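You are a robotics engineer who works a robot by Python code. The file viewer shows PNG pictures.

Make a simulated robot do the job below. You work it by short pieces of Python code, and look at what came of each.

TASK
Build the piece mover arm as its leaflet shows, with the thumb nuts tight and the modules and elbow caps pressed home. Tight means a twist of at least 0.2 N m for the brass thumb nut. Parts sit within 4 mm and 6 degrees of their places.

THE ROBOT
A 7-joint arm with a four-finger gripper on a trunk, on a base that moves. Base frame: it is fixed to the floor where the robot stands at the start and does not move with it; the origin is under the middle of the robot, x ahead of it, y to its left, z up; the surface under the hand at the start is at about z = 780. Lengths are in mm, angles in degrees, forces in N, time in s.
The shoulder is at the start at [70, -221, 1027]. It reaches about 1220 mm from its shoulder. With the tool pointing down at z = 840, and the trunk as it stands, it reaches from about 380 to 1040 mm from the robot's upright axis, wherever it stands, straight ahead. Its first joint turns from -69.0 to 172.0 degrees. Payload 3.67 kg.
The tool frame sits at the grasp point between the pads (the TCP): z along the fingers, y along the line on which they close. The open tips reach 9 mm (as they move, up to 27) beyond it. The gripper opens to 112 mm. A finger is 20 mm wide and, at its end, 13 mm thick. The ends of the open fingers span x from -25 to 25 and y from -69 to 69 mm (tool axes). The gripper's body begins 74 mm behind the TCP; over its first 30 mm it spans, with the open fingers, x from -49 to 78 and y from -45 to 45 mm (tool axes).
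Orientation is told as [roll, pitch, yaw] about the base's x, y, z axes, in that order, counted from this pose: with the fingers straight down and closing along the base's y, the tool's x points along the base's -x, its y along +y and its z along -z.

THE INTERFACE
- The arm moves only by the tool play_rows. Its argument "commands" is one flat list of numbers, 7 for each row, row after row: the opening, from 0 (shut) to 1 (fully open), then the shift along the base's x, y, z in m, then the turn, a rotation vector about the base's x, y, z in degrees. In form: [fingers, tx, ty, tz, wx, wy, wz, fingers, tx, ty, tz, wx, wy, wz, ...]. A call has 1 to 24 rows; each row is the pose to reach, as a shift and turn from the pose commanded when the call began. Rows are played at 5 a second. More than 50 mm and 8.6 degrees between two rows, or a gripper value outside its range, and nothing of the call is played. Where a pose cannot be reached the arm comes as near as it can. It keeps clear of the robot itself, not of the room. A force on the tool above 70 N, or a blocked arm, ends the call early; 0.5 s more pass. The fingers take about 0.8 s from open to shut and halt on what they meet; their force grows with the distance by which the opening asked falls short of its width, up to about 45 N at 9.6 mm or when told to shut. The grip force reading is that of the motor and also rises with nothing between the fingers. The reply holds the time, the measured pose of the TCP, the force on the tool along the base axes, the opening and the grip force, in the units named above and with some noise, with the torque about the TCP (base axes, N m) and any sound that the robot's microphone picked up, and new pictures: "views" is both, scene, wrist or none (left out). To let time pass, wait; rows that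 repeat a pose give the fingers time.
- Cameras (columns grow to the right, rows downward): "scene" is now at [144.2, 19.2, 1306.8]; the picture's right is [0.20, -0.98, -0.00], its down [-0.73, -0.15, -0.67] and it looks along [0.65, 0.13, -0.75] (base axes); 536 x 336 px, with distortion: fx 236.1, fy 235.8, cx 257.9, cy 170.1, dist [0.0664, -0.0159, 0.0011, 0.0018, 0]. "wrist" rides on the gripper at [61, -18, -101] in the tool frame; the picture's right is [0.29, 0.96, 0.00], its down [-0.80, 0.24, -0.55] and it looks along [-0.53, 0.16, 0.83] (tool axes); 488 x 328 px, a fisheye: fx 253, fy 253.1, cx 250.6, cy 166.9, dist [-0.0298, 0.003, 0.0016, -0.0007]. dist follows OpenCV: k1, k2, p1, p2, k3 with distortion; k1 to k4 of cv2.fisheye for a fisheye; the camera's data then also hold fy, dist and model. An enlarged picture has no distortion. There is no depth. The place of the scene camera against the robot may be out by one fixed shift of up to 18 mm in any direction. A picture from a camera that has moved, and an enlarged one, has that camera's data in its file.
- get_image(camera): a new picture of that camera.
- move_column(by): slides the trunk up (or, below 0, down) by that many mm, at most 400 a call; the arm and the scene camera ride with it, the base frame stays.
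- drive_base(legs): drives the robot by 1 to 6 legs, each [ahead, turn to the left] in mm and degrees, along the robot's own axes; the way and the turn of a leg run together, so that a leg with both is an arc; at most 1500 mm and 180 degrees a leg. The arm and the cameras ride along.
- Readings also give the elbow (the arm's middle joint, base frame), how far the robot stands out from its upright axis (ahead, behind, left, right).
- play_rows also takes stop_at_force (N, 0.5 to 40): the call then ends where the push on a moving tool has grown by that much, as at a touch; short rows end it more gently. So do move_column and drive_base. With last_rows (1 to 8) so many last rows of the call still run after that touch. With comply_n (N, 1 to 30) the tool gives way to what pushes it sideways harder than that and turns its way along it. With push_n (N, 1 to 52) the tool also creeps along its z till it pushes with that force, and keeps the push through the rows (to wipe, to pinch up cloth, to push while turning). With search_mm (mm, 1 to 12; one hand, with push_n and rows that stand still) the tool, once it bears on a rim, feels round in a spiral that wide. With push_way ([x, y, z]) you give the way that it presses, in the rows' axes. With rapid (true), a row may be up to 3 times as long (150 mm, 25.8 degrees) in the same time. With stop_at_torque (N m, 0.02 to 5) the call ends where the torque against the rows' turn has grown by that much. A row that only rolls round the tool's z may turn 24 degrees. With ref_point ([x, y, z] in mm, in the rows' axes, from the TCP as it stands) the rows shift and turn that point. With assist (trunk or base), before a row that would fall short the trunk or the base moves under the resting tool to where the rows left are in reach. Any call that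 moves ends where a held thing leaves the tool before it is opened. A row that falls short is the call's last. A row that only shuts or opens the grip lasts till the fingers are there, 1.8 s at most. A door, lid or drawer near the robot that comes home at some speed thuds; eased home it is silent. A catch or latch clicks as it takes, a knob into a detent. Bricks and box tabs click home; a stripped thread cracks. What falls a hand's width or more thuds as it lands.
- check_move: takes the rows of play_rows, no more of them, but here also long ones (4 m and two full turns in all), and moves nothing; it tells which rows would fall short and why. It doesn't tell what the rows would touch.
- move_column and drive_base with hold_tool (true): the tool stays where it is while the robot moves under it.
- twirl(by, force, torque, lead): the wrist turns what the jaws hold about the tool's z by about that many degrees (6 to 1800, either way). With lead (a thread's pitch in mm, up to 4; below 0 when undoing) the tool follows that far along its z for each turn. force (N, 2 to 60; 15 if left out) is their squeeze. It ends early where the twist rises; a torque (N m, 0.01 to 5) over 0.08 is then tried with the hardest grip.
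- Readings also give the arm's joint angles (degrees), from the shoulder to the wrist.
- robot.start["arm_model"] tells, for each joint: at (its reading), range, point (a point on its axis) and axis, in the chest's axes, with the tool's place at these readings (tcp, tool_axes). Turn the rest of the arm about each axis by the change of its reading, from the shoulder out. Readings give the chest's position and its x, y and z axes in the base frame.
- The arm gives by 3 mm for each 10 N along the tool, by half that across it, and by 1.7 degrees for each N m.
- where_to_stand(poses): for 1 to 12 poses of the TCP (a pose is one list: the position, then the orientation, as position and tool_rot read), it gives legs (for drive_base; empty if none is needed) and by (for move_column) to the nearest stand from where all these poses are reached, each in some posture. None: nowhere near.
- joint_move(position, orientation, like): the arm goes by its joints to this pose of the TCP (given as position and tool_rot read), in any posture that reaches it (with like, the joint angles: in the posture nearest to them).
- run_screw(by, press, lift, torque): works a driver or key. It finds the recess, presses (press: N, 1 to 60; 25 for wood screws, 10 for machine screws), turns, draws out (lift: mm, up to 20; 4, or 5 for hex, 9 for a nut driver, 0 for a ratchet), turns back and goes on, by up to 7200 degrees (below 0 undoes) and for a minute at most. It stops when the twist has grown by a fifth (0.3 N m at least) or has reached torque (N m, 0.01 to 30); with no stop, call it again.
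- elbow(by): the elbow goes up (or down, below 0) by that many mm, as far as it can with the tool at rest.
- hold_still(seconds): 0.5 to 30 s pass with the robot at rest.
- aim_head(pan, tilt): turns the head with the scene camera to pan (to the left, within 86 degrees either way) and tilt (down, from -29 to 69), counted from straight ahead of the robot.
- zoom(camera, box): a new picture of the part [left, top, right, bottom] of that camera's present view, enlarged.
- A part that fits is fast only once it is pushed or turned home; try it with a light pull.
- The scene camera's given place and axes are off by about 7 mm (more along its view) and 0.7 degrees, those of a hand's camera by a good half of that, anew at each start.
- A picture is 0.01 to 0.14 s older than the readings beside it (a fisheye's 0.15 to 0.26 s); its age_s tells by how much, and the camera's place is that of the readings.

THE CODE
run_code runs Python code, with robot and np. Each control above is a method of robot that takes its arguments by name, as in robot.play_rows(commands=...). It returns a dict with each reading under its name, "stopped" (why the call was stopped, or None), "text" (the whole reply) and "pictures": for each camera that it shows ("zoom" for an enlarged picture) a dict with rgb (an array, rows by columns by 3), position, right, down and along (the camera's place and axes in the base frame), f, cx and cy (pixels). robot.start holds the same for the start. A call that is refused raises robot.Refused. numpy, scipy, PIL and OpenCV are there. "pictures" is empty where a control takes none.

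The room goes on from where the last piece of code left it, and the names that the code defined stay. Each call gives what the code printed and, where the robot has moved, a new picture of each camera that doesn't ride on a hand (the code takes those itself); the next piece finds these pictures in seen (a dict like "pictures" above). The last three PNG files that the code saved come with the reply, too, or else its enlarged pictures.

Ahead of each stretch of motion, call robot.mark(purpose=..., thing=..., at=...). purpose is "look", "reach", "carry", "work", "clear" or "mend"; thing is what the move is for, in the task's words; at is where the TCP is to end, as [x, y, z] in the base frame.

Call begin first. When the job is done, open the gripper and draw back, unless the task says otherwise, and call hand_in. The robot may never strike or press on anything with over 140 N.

Request:
begin()

```text
The code runs in /workdir/runs/start0.
t: 0.0
position: [467.8, 266.7, 1047.9]
tool_rot: [0.1, 0.0, 0.0]
contact_force: [-0.2, -0.5, -0.7]
wrist_torque: [0.01, -0.01, 0.03]
opening: 111.9
gripper_force: 0.1
joint angles: [120.3, 2.9, 90.9, 103.9, 120.0, 85.3, -79.9]
elbow: [519.3, -212.1, 1287.8]
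trunk travel left (down, up): [-475.0, 365.0]
robot x, y, heading: [-3.2, 1.4, -0.0]
stands out: [607.0, 280.0, 345.0, 300.0]
chest position: [-0.1, -0.3, 1025.8]
chest axes: [[1.0, 0.0, -0.0002], [0.0, 1.0, 0.0001], [0.0002, -0.0001, 1.0]]
head pan, tilt: [11.6, 48.3]
at 0 s; pictures: scene
```

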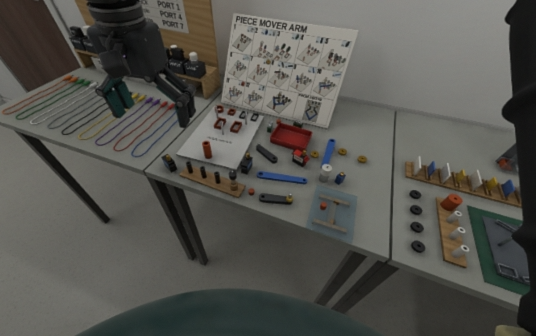

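```python
print(robot.start.keys())
print(robot.start['arm_model'])
from PIL import Image
def save(p,name,scale=1):
    im=Image.fromarray(np.asarray(p['rgb']).astype(np.uint8))
    if scale!=1: im=im.resize((int(im.width*scale),int(im.height*scale)),Image.LANCZOS)
    im.save(name)
r=robot.zoom(camera='scene',box=[215,5,365,135])
print(r['text']); print({k:(v if k!='rgb' else v.shape) for k,v in r['pictures']['zoom'].items()})
save(r['pictures']['zoom'],'a.png',2)
r=robot.zoom(camera='scene',box=[150,95,390,250])
save(r['pictures']['zoom'],'b.png',2)
r=robot.get_image(camera='wrist')
save(r['pictures']['wrist'],'c.png',2)
```

```text
dict_keys(['stopped', 'text', 't', 'position', 'tool_rot', 'contact_force', 'wrist_torque', 'opening', 'gripper_force', 'joint angles', 'elbow', 'trunk travel left (down, up)', 'robot x, y, heading', 'stands out', 'chest position', 'chest axes', 'head pan, tilt', 'pictures', 'arm_model'])
{'at': [120.29, 2.88, 90.95, 103.92, 119.98, 85.25, -79.93], 'range': [[-66.0, 170.0], [-23.0, 147.0], [-147.0, 147.0], [2.0, 144.0], [-164.0, 164.0], [-115.0, 115.0], [-172.0, 172.0]], 'point': [[69.8, -136.1, 0.1], [69.8, -221.4, 0.1], [204.3, -229.2, 78.7], [519.5, -210.9, 263.6], [523.7, -53.2, 269.1], [467.1, 267.1, 242.0], [467.1, 267.1, 187.0]], 'axis': [[0.0, -1.0, 0.0001], [0.5046, -0.0001, -0.8634], [0.8623, -0.0501, 0.5039], [-0.5052, -0.0164, 0.8628], [-0.1735, 0.9813, -0.0829], [-0.9847, -0.1742, -0.0007], [0.0007, -0.0001, -1.0]], 'slides': [False, False, False, False, False, False, False], 'tcp': [467.2, 267.1, 20.5], 'tool_axes': [[-1.0, 0.0007, -0.0007], [0.0007, 1.0, -0.0001], [0.0007, -0.0001, -1.0]]}
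2.62 times; it has an f, cx and cy of its own
{'position': array([ 144.2,   19.2, 1306.8]), 'right': array([ 2.015e-01, -9.795e-01, -1.000e-04]), 'down': array([-0.7313, -0.1503, -0.6653]), 'along': array([ 0.6516,  0.1341, -0.7466]), 'f': 619.6, 'cx': 185.7, 'cy': 422.7, 'age_s': 0.109, 'rgb': (332, 536, 3)}
at 0 s; pictures: a.png, b.png, c.png
```

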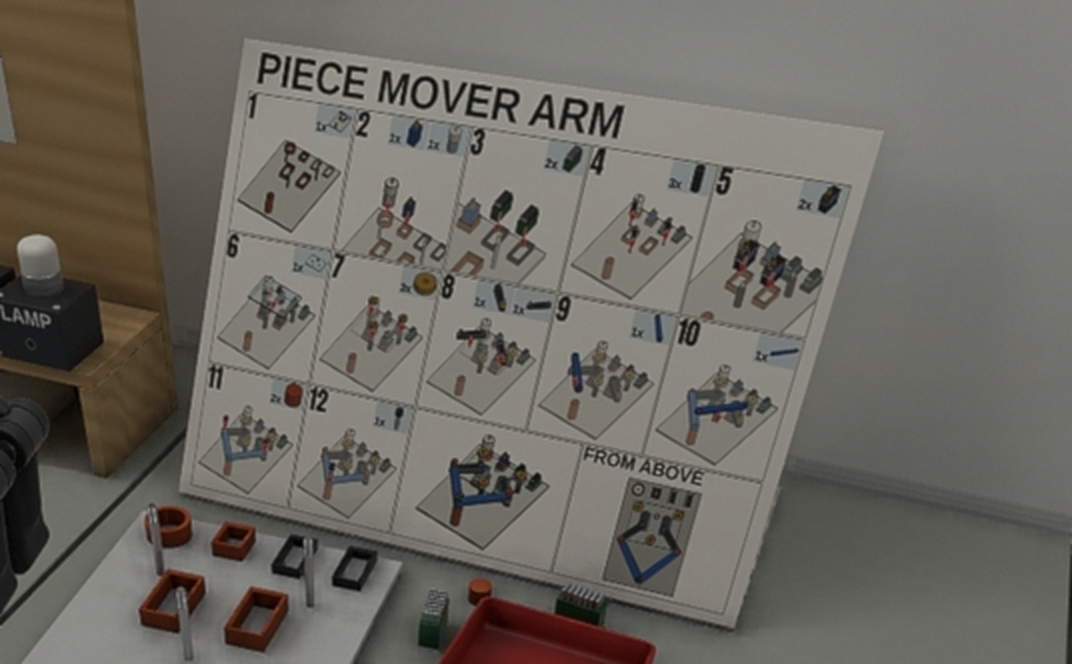

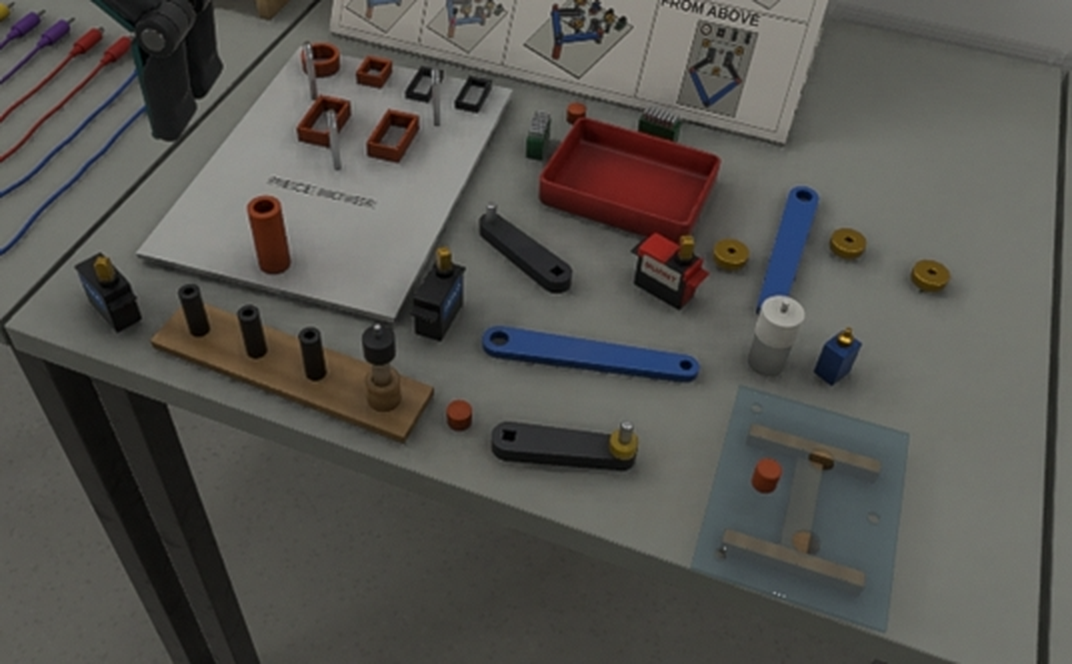

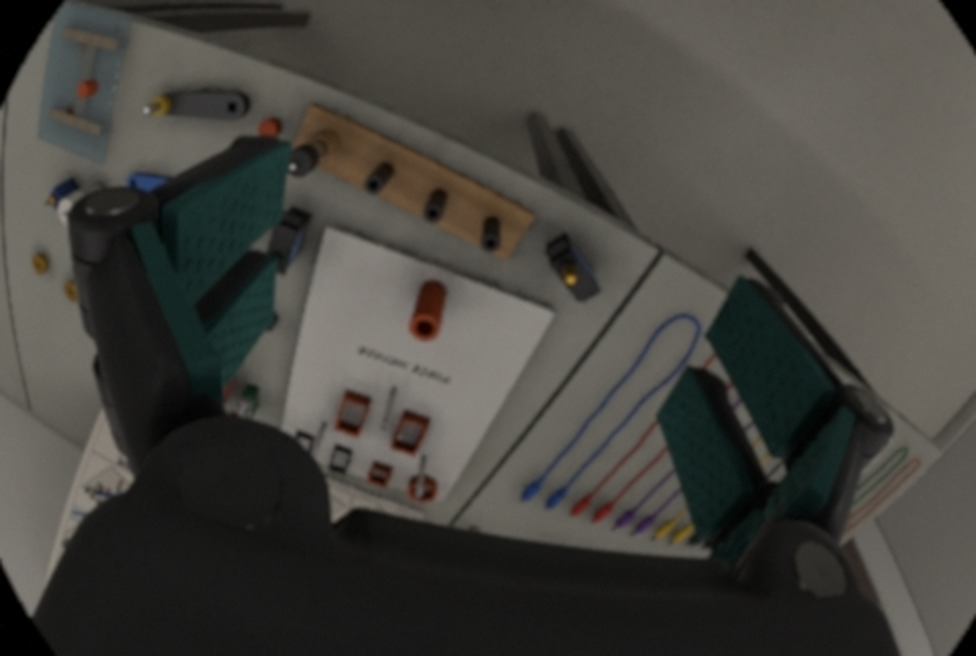

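```python
def Z(box,name=None,cam='scene',s=2):
    r=robot.zoom(camera=cam,box=list(map(float,box)))
    p=r['pictures']['zoom']
    if name: save(p,name,s)
    return p
p=Z([226,20,296,64],'a.png',3);print(p['f'])
p=Z([288,27,358,71],'b.png',3)
p=Z([222,48,292,92],'c.png',3)
```

```text
Traceback (most recent call last):
  File "code2", line 6, in <module>
    p=Z([226,20,296,64],'a.png',3);print(p['f'])
  File "code2", line 2, in Z
    r=robot.zoom(camera=cam,box=list(map(float,box)))
Refused: no such camera
at 0 s; pictures: none, as the robot has not moved
```

```python
def Z(box,name=None,s=2,cam='scene'):
    r=robot.zoom(camera=cam,box=list(map(float,box)))
    p=r['pictures']['zoom']
    if name: save(p,name,s)
    return p
p=Z([226,20,296,64],'a.png',3);print(p['f'])
p=Z([288,27,358,71],'b.png',3)
p=Z([222,48,292,92],'c.png',3)
```

```text
1831.7
at 0 s; pictures: a.png, b.png, c.png
```

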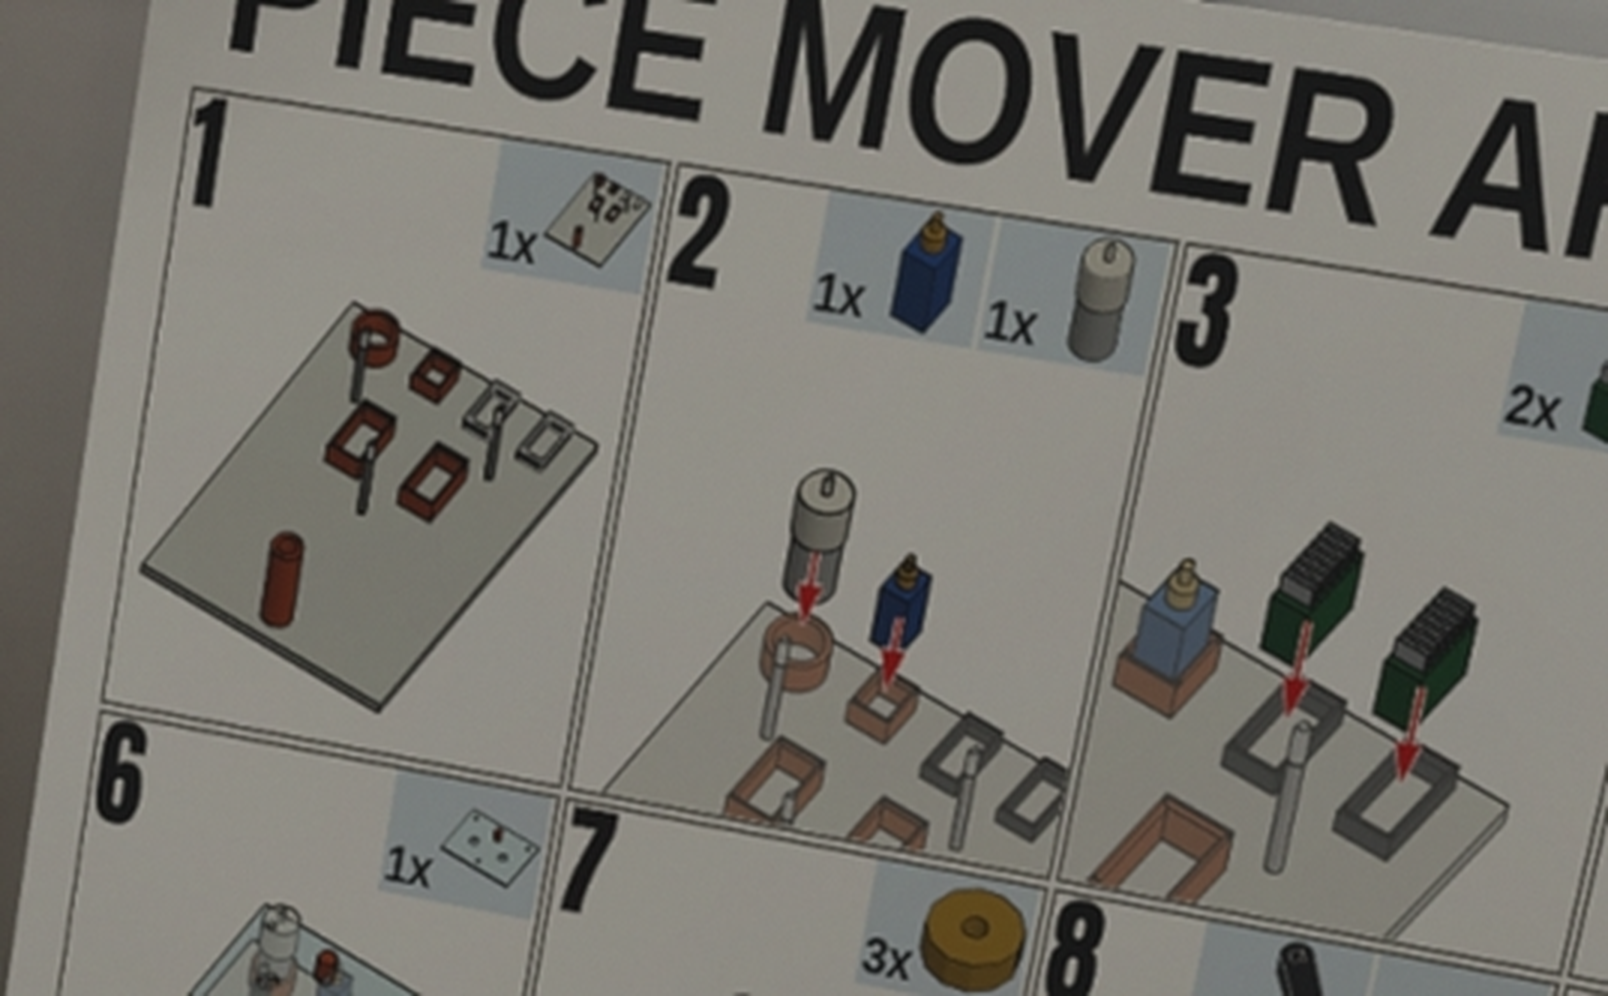

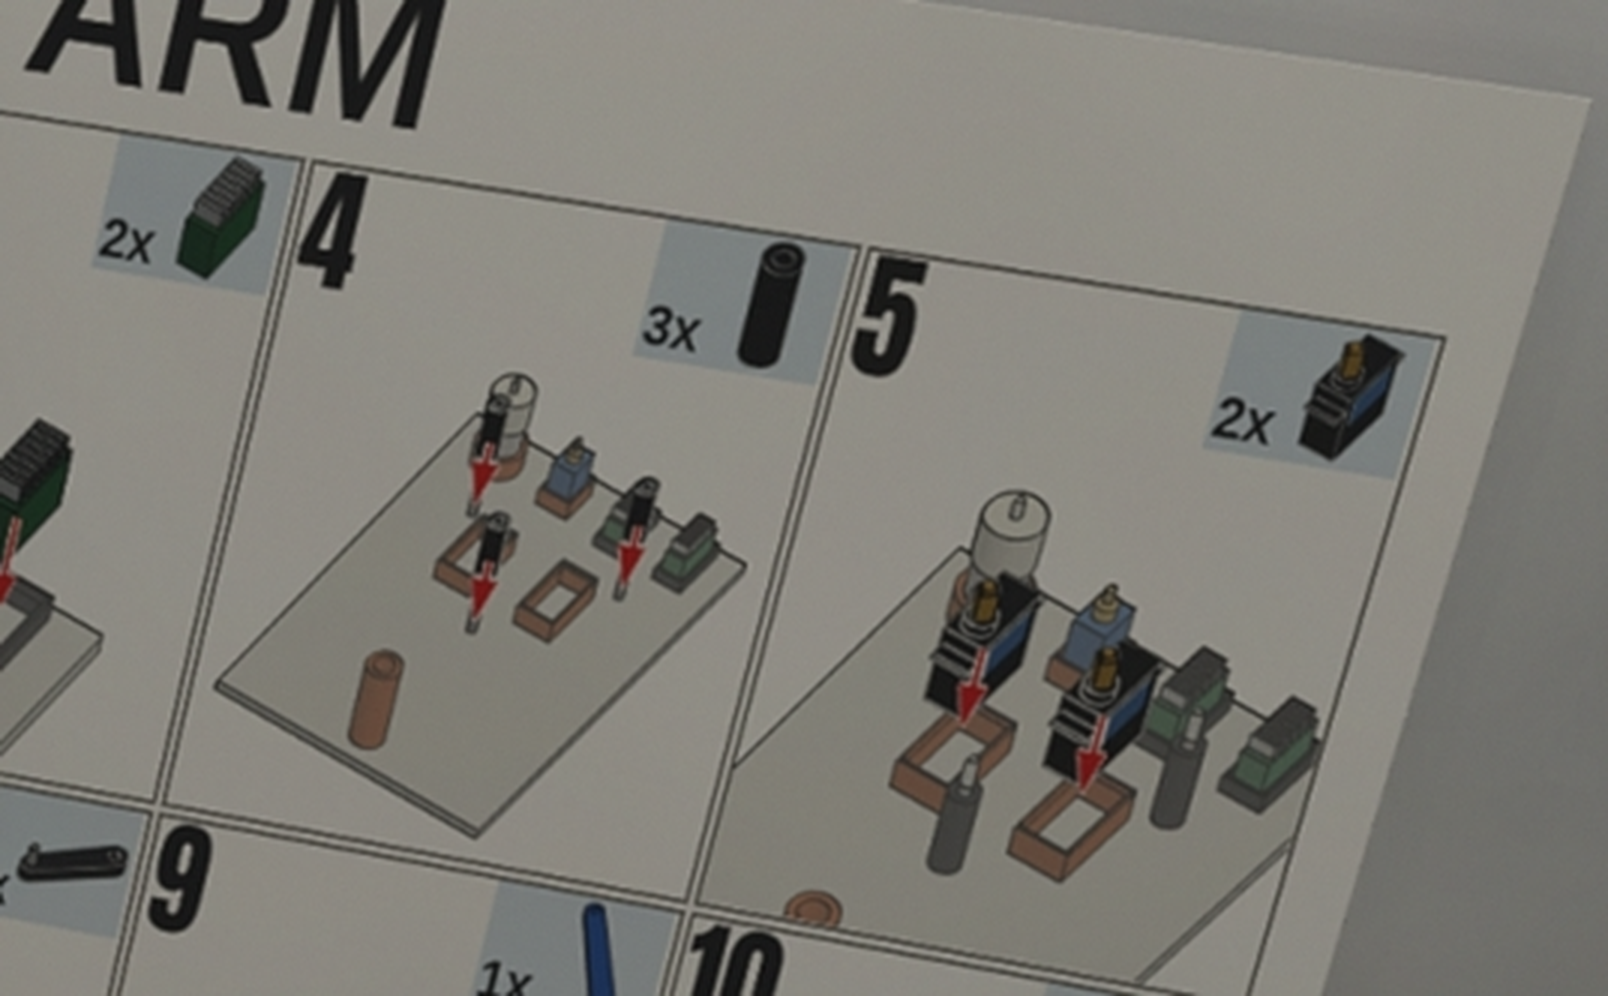

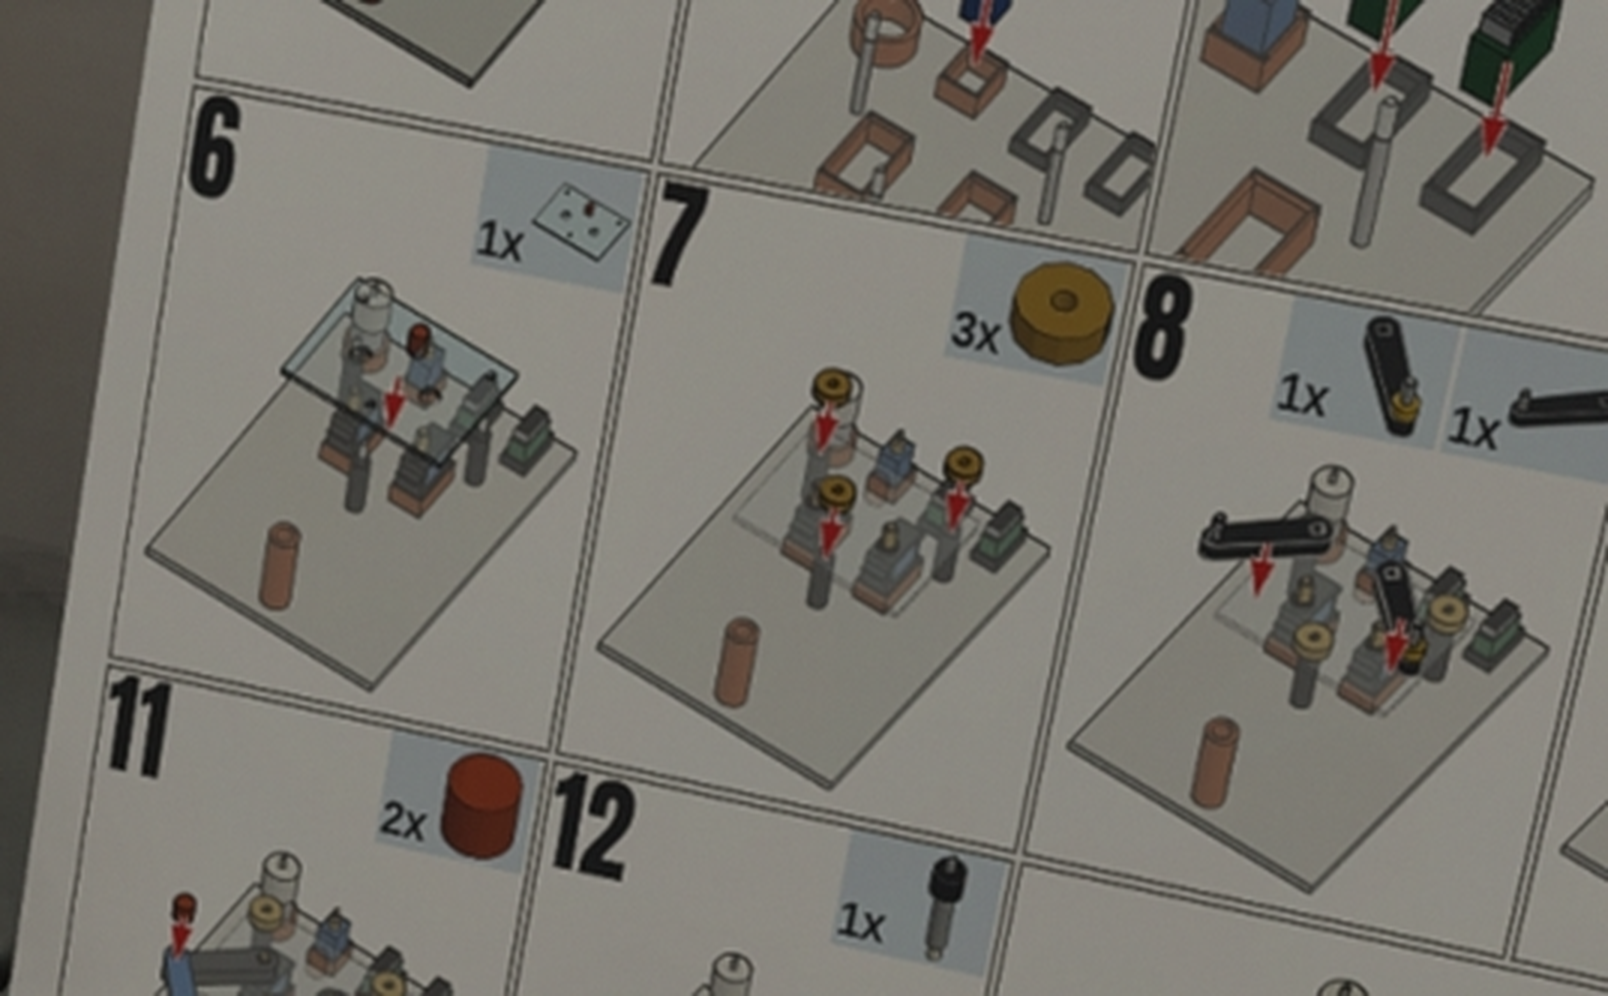

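```python
p=Z([276,54,346,98],'a.png',3)
p=Z([218,74,288,118],'b.png',3)
p=Z([266,84,336,128],'c.png',3)
```

```text
at 0 s; pictures: a.png, b.png, c.png
```

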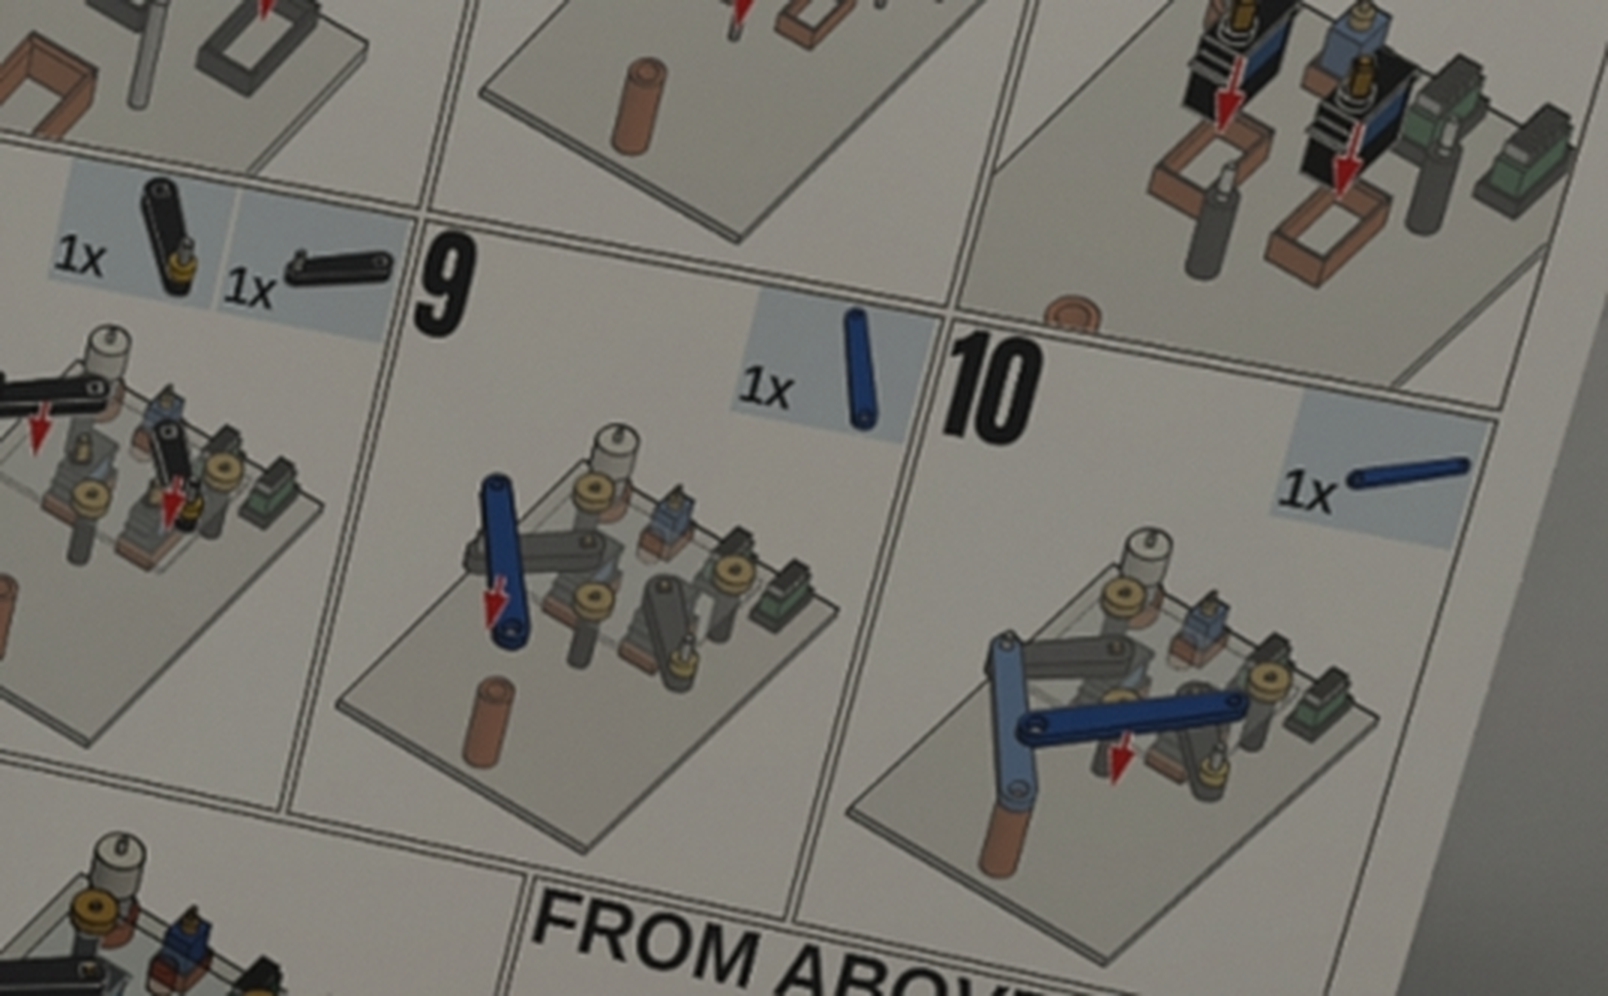

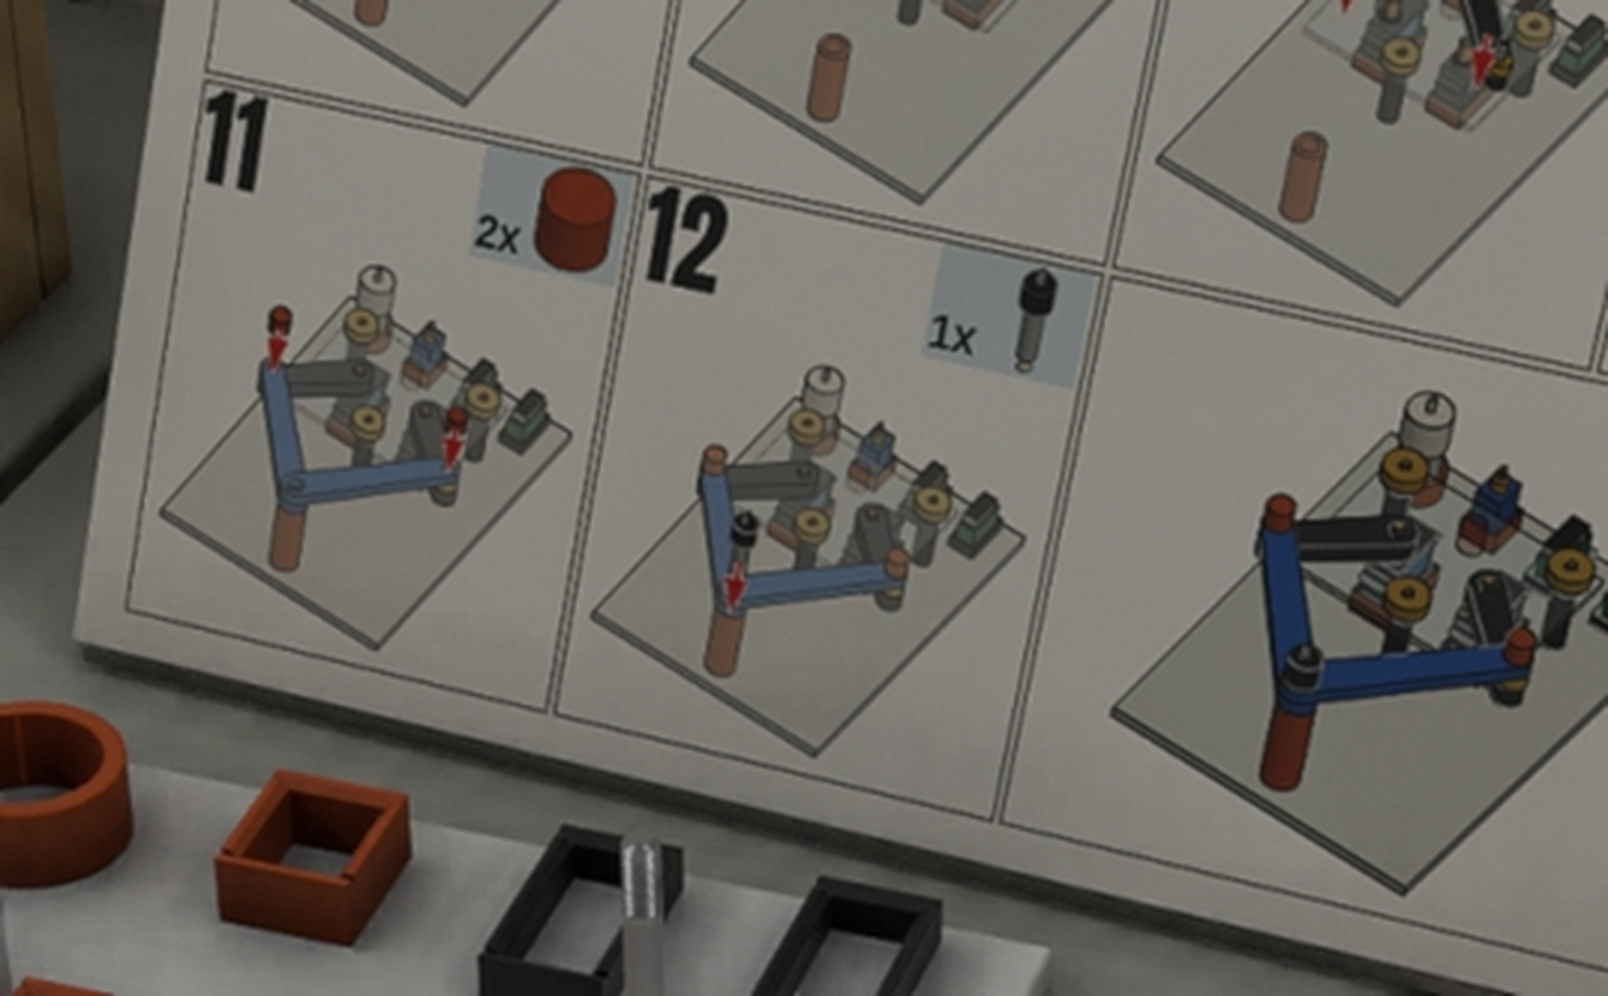

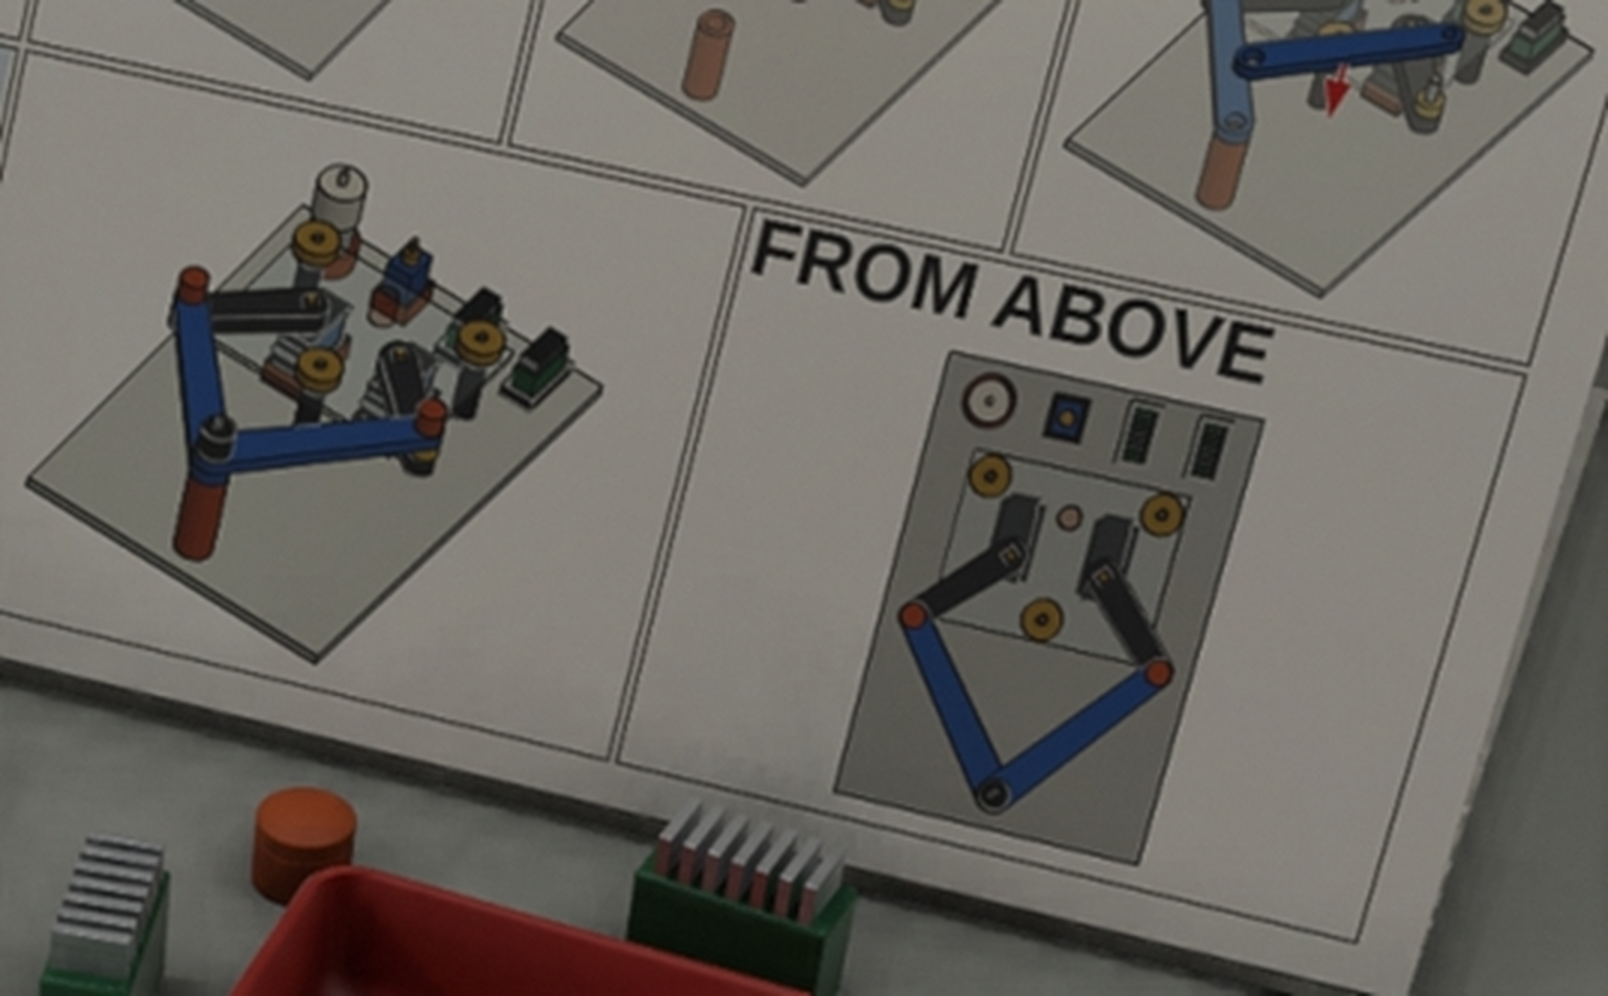

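```python
P={}
P['baseTop']=Z([196,98,276,148],'a.png',3)
P['baseBot']=Z([160,130,250,186],'b.png',3)
P['mid']=Z([255,110,335,160],'c.png',3)
```

```text
at 0 s; pictures: a.png, b.png, c.png
```

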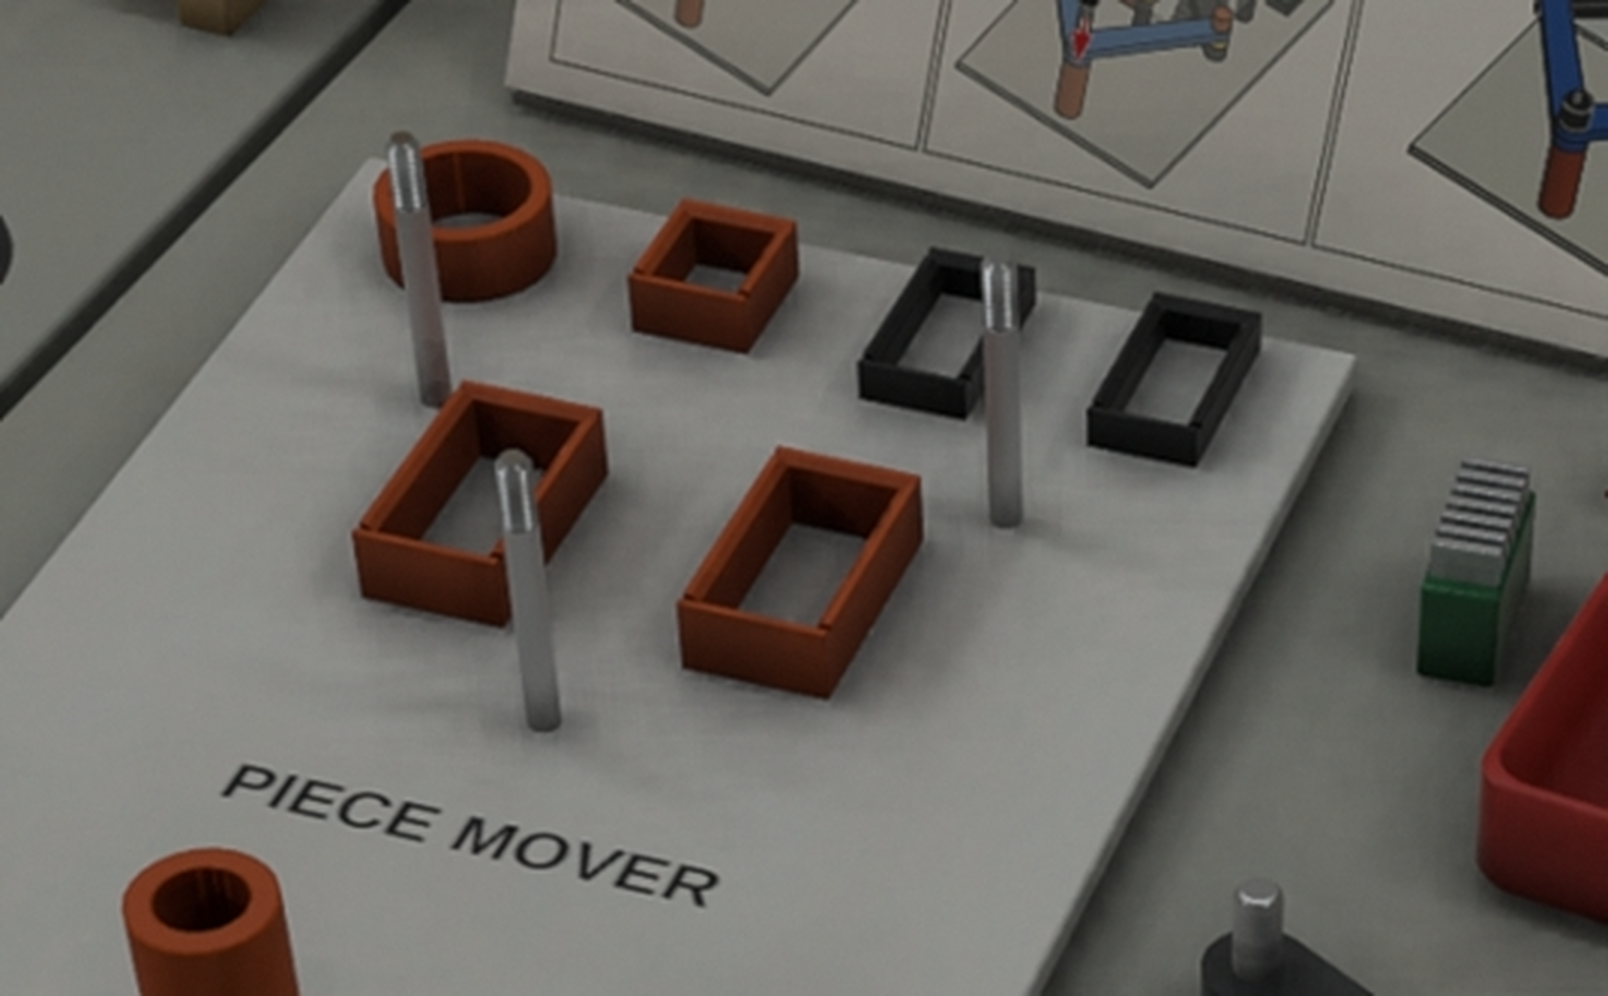

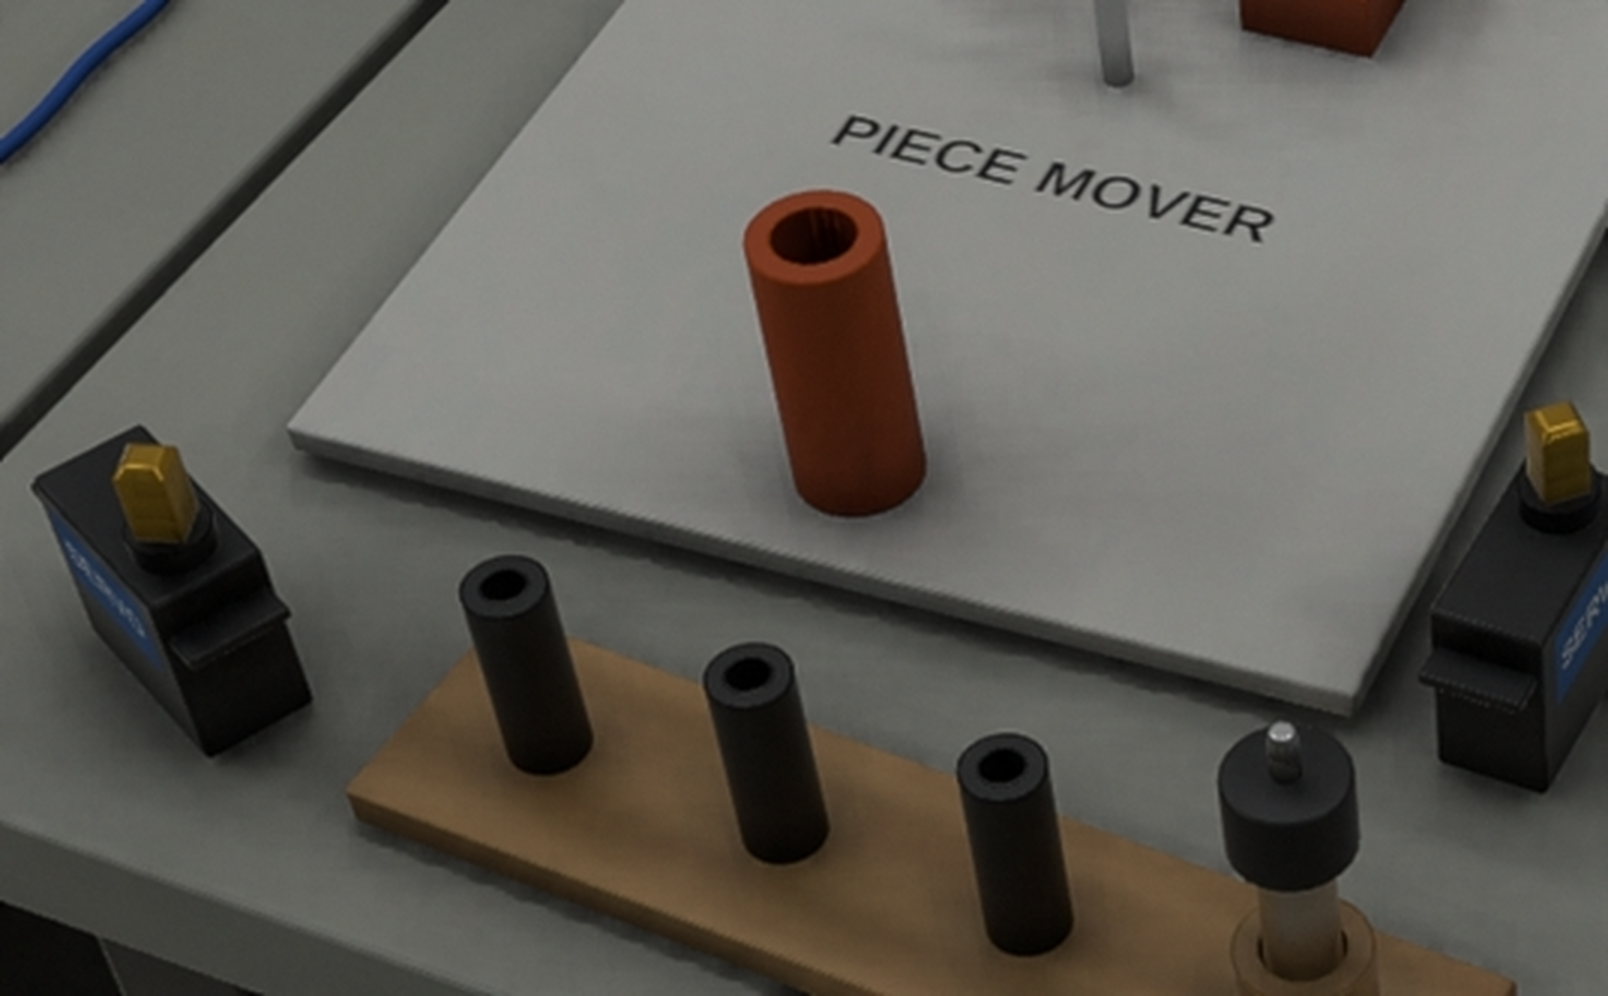

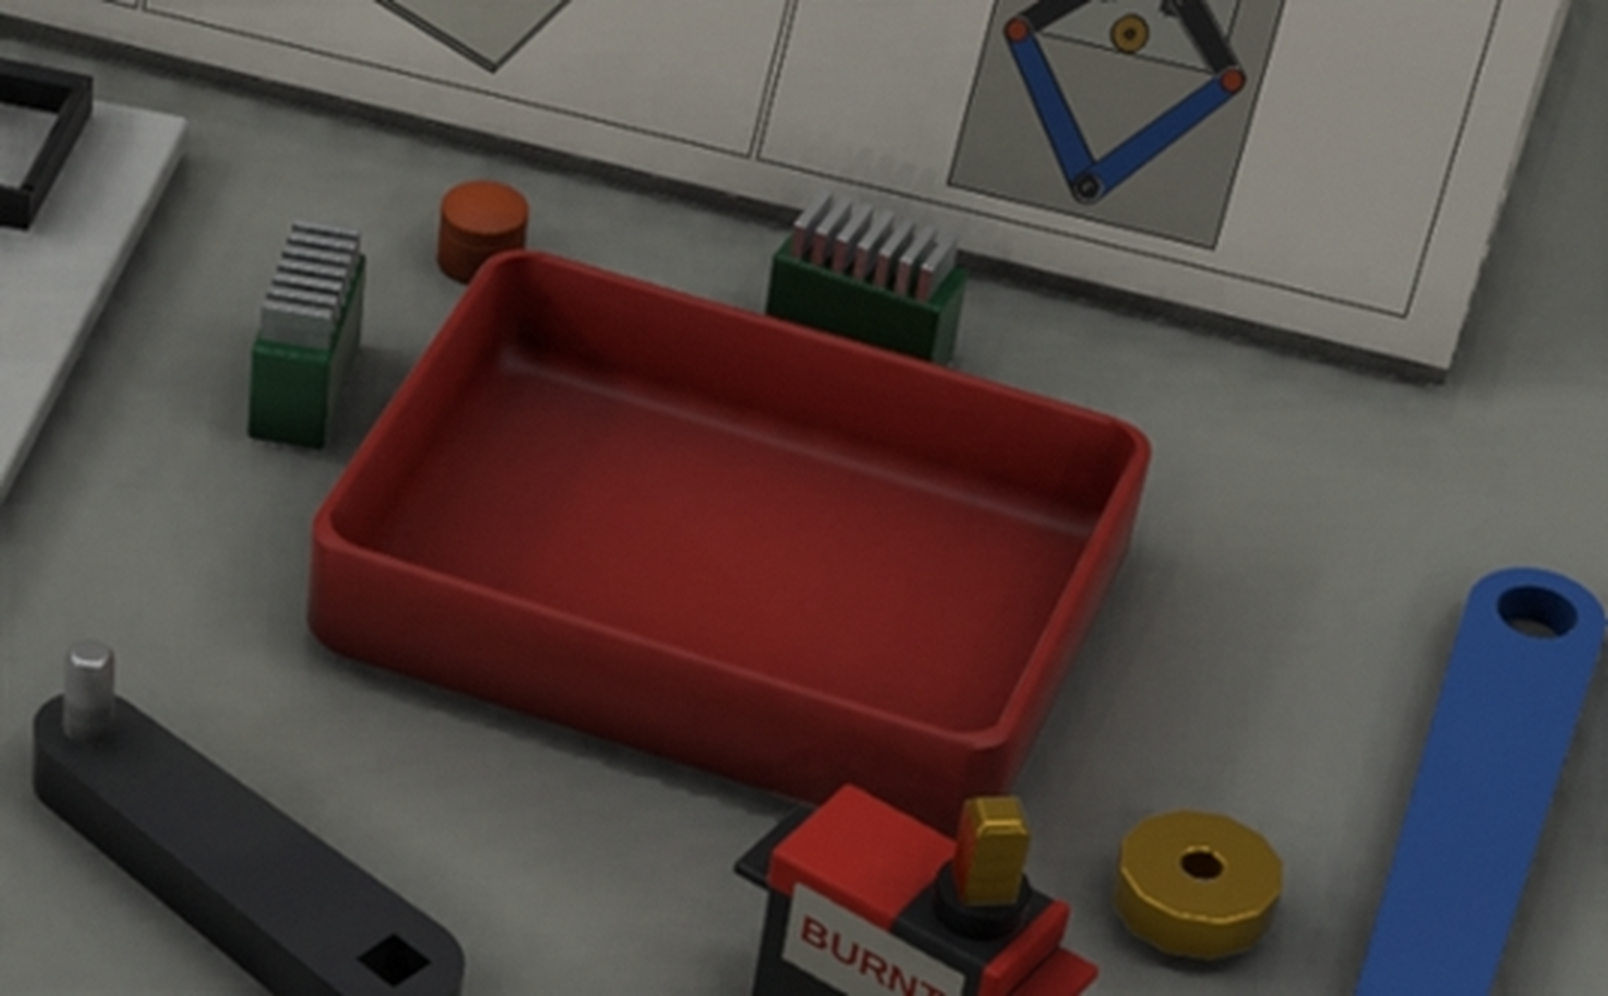

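```python
P['r1']=Z([295,135,375,185],'a.png',3)
P['r2']=Z([285,180,375,242],'b.png',3)
P['r3']=Z([222,155,312,211],'c.png',3)
```

```text
at 0 s; pictures: a.png, b.png, c.png
```

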